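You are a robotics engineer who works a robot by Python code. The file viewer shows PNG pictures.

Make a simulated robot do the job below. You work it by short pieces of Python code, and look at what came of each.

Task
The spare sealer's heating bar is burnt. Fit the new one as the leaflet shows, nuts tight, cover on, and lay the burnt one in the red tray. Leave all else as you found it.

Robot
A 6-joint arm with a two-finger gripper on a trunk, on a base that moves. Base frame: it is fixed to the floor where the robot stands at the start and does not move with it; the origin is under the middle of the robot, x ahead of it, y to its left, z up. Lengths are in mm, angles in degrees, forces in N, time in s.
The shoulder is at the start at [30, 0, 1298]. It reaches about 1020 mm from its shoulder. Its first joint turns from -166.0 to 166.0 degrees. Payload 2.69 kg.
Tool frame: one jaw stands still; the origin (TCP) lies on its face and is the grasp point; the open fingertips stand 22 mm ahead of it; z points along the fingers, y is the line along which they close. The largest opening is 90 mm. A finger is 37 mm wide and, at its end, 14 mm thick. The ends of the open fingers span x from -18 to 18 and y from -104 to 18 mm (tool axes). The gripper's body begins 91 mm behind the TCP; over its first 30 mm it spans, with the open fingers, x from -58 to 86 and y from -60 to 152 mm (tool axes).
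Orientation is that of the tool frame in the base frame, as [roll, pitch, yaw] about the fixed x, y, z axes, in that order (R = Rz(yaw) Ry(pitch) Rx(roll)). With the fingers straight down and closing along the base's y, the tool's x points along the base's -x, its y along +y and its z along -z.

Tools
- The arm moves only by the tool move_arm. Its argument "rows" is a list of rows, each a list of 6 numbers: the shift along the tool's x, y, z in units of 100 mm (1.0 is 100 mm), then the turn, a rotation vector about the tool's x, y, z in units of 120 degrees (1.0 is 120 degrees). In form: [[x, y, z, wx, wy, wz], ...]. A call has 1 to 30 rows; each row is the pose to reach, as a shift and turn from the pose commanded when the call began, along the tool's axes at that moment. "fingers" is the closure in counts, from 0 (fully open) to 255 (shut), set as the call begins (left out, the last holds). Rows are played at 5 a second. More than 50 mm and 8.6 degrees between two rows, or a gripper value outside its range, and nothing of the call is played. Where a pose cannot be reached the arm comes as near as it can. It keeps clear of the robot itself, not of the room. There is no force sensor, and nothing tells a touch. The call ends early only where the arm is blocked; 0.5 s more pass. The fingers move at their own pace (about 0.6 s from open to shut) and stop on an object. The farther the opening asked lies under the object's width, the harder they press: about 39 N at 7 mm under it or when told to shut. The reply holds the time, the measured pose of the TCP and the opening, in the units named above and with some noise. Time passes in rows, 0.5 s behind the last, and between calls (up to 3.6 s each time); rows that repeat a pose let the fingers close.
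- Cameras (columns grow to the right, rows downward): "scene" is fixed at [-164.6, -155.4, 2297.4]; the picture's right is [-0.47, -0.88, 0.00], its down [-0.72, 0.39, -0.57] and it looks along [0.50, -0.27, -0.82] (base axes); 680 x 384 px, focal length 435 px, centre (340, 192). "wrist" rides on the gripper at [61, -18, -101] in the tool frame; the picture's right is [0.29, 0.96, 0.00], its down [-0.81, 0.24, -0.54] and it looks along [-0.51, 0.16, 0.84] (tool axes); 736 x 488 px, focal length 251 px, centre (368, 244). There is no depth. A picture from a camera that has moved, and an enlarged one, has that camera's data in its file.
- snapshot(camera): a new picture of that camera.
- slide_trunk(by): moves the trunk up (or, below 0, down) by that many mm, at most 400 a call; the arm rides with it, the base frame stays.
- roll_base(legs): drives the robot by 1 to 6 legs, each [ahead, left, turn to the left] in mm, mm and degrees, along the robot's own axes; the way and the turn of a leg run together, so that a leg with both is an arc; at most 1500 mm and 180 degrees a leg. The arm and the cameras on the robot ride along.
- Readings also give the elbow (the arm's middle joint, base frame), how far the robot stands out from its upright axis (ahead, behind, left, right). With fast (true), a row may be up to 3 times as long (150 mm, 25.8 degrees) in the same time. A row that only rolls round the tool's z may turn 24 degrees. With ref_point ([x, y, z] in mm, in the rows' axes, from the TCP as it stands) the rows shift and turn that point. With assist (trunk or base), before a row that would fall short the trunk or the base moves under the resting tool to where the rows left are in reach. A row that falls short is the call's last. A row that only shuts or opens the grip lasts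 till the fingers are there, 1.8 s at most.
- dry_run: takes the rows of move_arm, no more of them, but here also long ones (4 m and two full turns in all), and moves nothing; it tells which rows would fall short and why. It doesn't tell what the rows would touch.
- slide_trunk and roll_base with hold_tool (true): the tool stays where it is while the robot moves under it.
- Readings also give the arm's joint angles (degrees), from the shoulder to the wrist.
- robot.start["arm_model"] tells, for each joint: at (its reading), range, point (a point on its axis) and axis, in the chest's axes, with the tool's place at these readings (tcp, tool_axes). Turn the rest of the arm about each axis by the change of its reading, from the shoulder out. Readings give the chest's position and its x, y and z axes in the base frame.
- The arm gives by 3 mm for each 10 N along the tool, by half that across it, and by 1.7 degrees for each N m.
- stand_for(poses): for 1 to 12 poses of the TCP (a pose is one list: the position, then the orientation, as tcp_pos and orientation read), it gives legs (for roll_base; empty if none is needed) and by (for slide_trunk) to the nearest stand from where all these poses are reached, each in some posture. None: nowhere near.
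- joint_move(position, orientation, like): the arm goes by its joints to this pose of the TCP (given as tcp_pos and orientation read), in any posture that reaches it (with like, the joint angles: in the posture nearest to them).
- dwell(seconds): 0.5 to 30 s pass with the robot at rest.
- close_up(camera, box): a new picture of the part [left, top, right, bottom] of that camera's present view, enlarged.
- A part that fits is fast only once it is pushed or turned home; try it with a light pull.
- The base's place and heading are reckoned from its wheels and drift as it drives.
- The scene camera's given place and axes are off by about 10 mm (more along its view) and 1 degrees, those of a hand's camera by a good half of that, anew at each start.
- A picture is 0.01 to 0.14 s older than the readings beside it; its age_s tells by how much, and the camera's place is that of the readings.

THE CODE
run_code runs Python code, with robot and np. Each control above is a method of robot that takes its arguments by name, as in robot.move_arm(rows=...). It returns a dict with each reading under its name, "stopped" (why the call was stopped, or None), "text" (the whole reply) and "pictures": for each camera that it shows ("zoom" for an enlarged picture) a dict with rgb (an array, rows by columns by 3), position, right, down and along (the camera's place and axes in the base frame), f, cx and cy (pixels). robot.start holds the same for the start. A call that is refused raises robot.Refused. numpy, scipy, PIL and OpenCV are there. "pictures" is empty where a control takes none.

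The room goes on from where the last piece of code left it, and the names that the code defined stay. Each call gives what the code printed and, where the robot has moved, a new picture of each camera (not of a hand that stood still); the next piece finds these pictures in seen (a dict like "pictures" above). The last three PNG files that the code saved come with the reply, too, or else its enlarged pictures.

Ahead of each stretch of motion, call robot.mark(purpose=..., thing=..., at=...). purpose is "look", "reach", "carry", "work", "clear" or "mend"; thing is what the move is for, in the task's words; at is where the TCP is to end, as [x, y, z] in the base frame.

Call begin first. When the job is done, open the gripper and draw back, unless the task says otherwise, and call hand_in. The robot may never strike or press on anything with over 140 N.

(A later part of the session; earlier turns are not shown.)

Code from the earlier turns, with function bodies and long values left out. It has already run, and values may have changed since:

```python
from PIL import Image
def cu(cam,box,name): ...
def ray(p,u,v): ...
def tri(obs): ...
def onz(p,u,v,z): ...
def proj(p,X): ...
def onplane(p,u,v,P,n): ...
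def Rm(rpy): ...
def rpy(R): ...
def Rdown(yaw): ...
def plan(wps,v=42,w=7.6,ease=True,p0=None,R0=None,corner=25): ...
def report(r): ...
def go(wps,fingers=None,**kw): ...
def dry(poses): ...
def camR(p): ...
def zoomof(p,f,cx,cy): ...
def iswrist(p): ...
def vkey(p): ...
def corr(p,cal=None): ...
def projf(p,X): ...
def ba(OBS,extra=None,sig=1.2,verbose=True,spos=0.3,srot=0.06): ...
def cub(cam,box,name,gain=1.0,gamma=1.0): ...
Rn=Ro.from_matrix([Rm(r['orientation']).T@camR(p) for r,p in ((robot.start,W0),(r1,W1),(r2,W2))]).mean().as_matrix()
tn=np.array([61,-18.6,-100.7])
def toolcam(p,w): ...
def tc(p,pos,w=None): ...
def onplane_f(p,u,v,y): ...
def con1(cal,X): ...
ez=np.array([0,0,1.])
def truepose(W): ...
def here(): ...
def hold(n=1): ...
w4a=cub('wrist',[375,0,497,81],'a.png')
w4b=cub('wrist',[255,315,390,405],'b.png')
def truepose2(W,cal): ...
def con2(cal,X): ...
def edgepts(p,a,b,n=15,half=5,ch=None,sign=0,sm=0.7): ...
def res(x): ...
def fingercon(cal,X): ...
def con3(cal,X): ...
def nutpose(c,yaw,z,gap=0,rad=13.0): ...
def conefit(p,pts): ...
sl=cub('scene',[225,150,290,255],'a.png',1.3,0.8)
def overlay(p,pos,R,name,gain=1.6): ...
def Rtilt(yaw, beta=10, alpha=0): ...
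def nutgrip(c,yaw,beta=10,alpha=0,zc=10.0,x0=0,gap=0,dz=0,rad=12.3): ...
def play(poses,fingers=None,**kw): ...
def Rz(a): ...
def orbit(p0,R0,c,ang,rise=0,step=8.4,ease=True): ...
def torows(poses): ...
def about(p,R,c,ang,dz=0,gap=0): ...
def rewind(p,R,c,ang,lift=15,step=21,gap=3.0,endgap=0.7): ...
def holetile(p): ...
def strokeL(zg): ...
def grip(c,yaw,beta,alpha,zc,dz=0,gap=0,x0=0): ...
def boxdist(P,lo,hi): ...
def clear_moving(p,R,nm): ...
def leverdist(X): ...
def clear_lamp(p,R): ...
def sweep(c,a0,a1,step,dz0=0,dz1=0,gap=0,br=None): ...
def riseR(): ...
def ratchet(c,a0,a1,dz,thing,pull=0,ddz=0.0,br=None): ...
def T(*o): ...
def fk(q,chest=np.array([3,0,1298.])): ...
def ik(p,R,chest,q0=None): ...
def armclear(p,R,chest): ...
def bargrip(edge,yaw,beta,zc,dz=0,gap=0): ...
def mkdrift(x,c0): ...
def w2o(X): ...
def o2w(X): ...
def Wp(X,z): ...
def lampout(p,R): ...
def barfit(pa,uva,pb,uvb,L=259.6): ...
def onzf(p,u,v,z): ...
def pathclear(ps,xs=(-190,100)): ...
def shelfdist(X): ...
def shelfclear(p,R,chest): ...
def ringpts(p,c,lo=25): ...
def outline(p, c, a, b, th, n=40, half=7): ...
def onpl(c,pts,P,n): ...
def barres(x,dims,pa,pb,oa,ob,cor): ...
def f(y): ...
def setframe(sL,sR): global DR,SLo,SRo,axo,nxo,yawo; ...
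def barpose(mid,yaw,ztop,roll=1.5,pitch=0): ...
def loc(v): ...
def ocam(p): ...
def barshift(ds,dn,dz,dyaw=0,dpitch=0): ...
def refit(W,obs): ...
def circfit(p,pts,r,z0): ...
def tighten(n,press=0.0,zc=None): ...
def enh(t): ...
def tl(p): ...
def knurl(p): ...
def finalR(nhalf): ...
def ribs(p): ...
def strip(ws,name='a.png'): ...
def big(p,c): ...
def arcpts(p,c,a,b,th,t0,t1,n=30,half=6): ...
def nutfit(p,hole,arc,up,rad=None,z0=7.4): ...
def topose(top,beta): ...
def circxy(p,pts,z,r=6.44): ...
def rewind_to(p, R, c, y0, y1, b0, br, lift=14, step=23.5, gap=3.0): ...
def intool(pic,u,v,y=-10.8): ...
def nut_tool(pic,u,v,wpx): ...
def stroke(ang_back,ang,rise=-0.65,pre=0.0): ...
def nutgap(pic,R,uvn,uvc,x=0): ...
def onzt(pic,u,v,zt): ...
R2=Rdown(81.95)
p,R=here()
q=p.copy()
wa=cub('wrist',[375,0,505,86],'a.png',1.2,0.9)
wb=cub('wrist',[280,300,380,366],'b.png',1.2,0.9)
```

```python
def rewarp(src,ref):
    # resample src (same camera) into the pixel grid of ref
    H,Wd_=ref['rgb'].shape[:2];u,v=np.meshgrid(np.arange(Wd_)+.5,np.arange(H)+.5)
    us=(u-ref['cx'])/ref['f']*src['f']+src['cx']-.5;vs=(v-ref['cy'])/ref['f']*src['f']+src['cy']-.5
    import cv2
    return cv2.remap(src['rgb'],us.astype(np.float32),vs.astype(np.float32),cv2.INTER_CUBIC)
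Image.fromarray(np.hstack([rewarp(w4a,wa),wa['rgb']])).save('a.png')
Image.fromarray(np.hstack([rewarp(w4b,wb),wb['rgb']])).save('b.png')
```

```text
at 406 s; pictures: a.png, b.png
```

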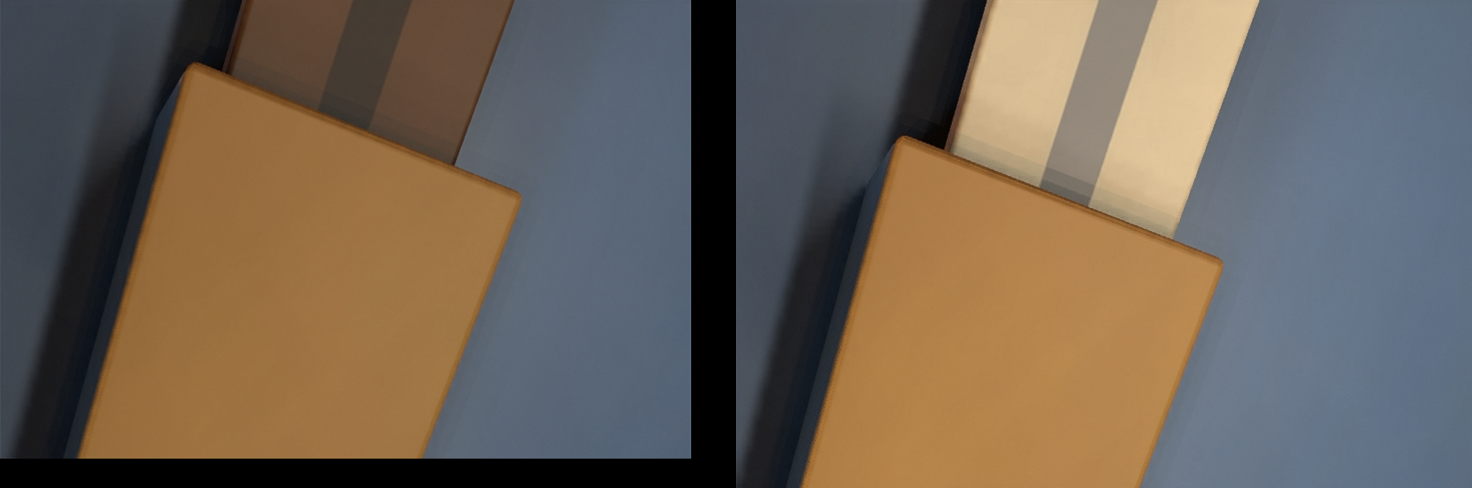

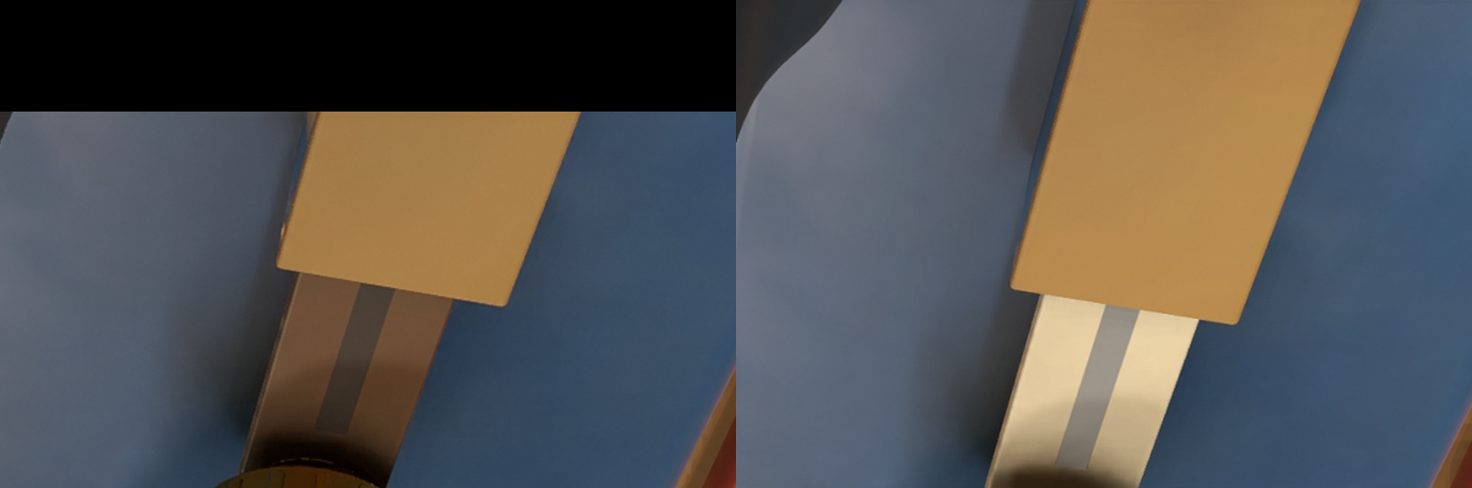

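```python
p,R=here()
r=play([(p-ez*2.5,R)])
p,R=here()
end=np.array([440.,-40,1070])
robot.mark(purpose='clear',thing='cover',at=[440.,-40,1070])
ps=[(p,R),(p+ez*6+nxo*1.5,R),(p+ez*20+nxo*3,R),(p+ez*50+nxo*3,R)]
r=play(ps,fingers=160)
p,R=here()
ps=plan([(p+ez*45-nxo*15,R),(end,R)],corner=30,v=45)
r=play(ps,fingers=0)
sF=cub('scene',[148,228,276,300],'c.png',1.2,0.9)
```

```text
t 406.0 tcp [665.3, -50.2, 932.3] [179.8, -0.1, 82.1] open 21.6 err [ 2.5 -0.4  5.3] [ 0.07 -0.21  0.15] j [3.1, 68.4, 0.0, 66.9, 0.0, 44.4, 93.8] stopped None
t 407.5 tcp [666.4, -51.2, 977.9] [179.8, -0.1, 82.1] open 33.4 err [ 0.6 -1.   0.9] [ 0.07 -0.21  0.15] j [3.2, 63.7, 0.0, 68.5, 0.0, 47.4, 93.7] stopped None
t 409.3 tcp [441.3, -41.1, 1070.1] [179.4, -0.1, 82.1] open 90.0 err [ 1.3 -1.1  0.1] [ 0.02 -0.61  0.15] j [3.9, 31.8, 0.0, 120.1, 0.1, 27.5, 92.9] stopped None
c.png 2312.8 1020.0 -190.5
at 409 s; pictures: scene, wrist, c.png
```

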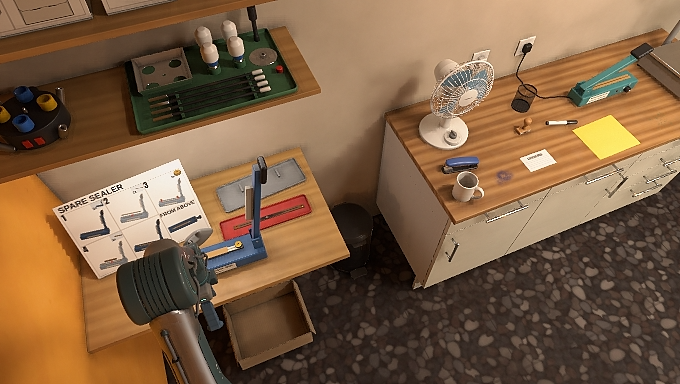

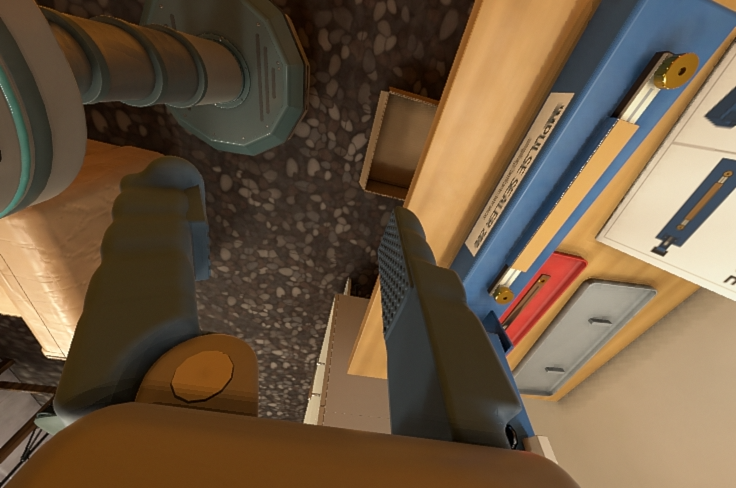

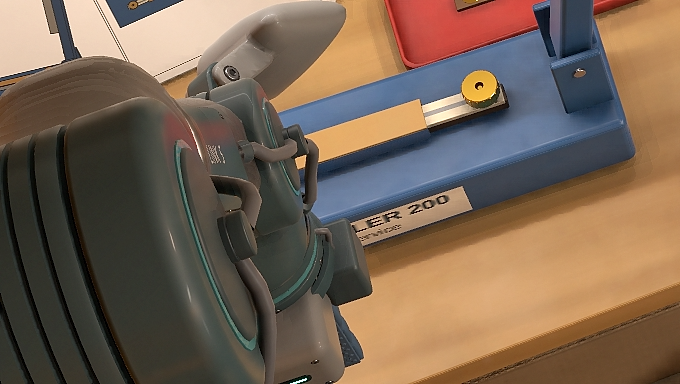

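```python
f1=cub('wrist',[580,35,730,150],'a.png',1.2,0.85)
f2=cub('wrist',[470,235,590,330],'b.png',1.3,0.8)
f3=cub('scene',[205,150,325,262],'c.png',1.1,0.9)
```

```text
a.png 1064.2 -825.6 886.9
b.png 1288.2 -464.2 46.2
c.png 1492.6 597.1 144.0
at 409 s; pictures: a.png, b.png, c.png
```

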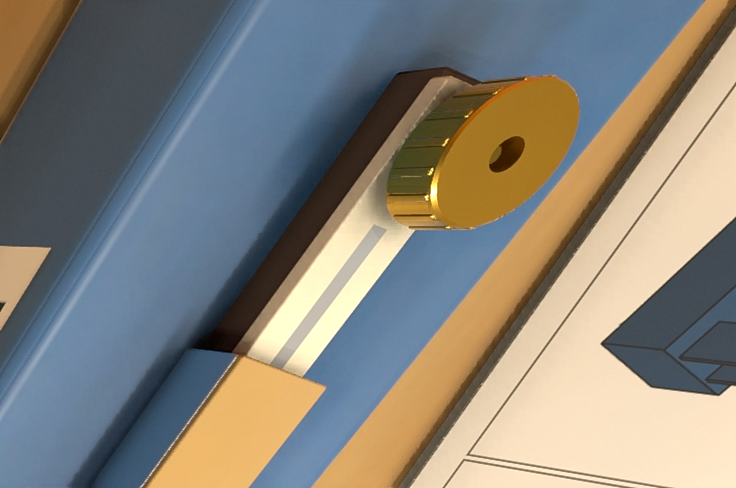

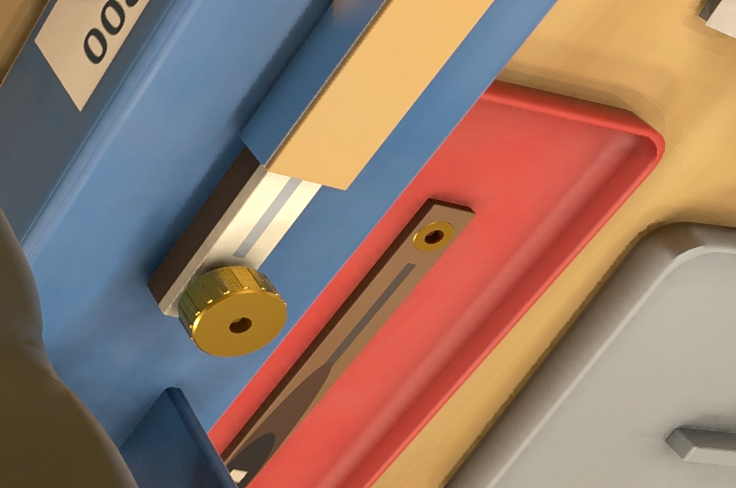

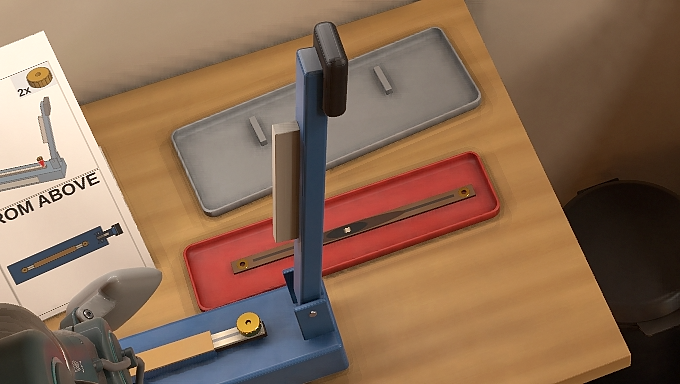

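```python
a=robot.start['pictures']['scene']['rgb'];b=robot.snapshot(camera='scene')['pictures']['scene']['rgb']
Image.fromarray(np.vstack([a,b])).resize((1190,1344),Image.BICUBIC).save('a.png')
f4=cub('scene',[45,155,215,282],'b.png',1.0,1.0)
Image.fromarray(sl['rgb']).save('c.png')
```

```text
b.png 1316.3 975.0 111.9
at 409 s; pictures: a.png, b.png, c.png
```

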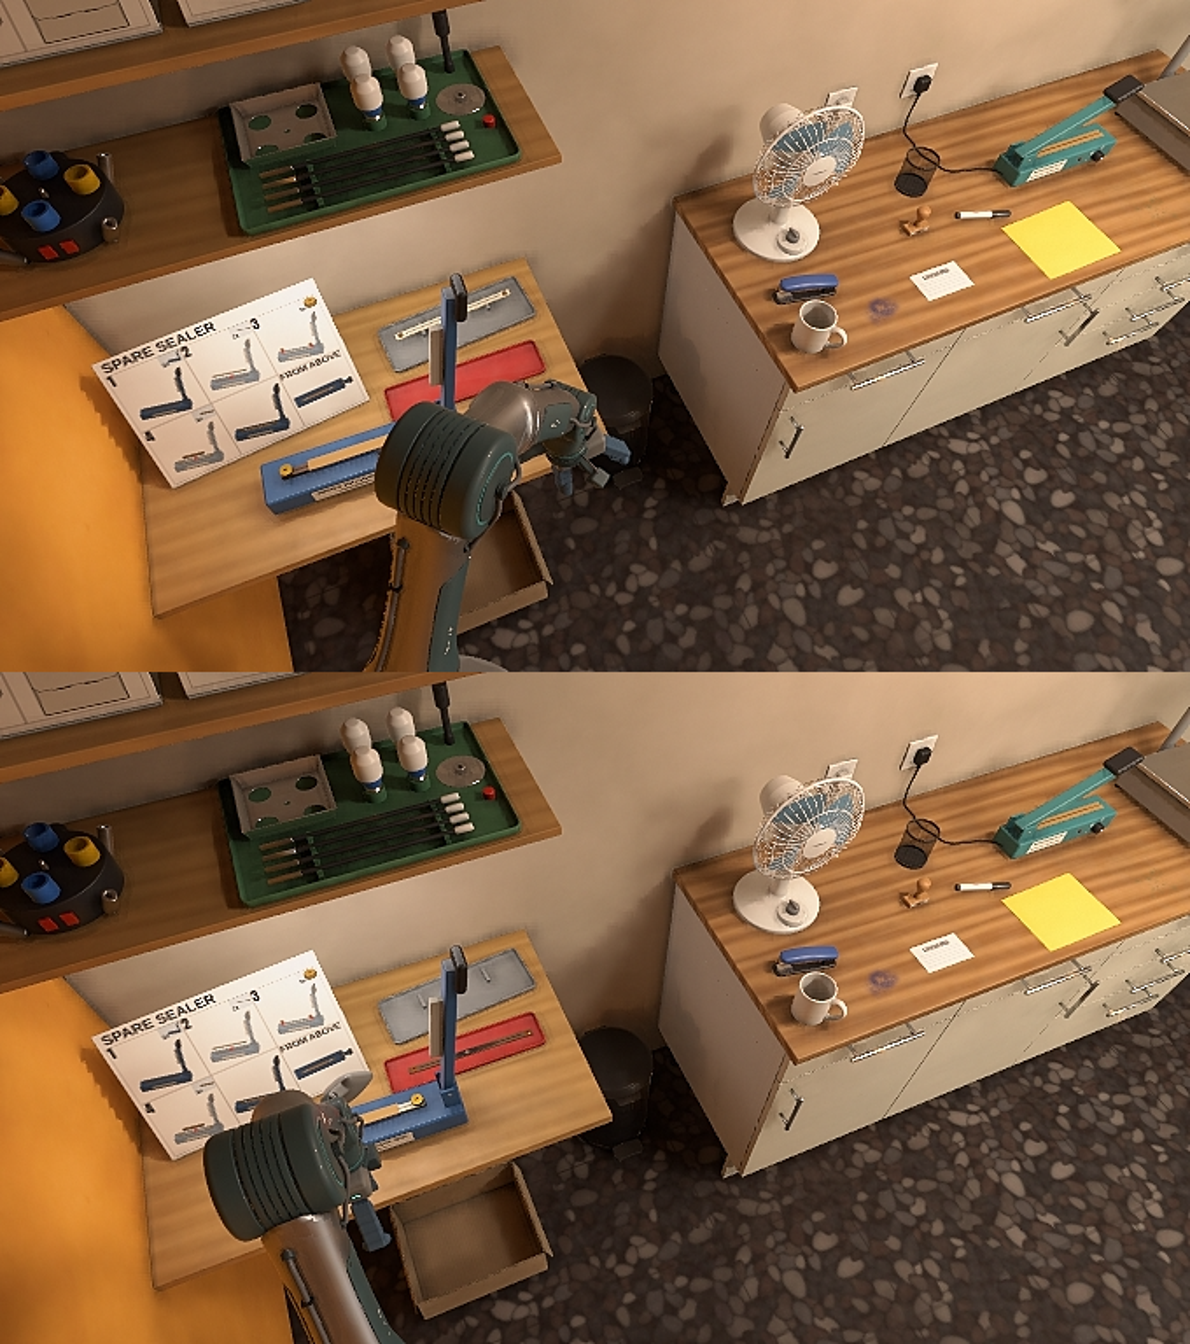

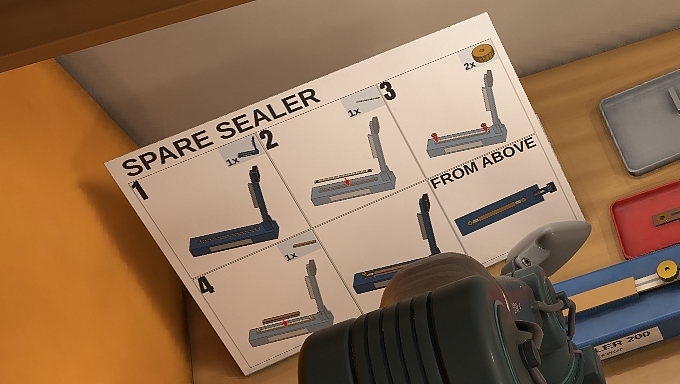

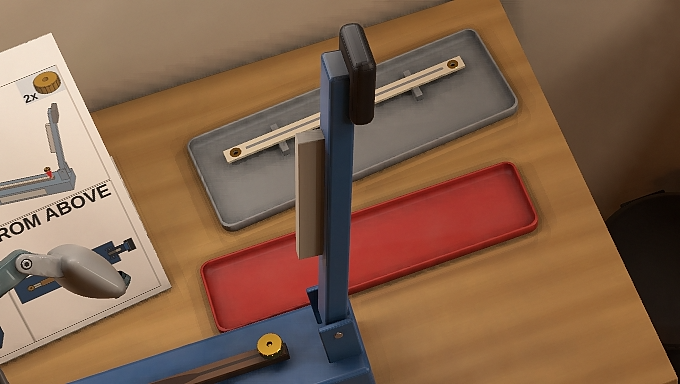

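Request:
hand_in()

```text
Handed in.
```

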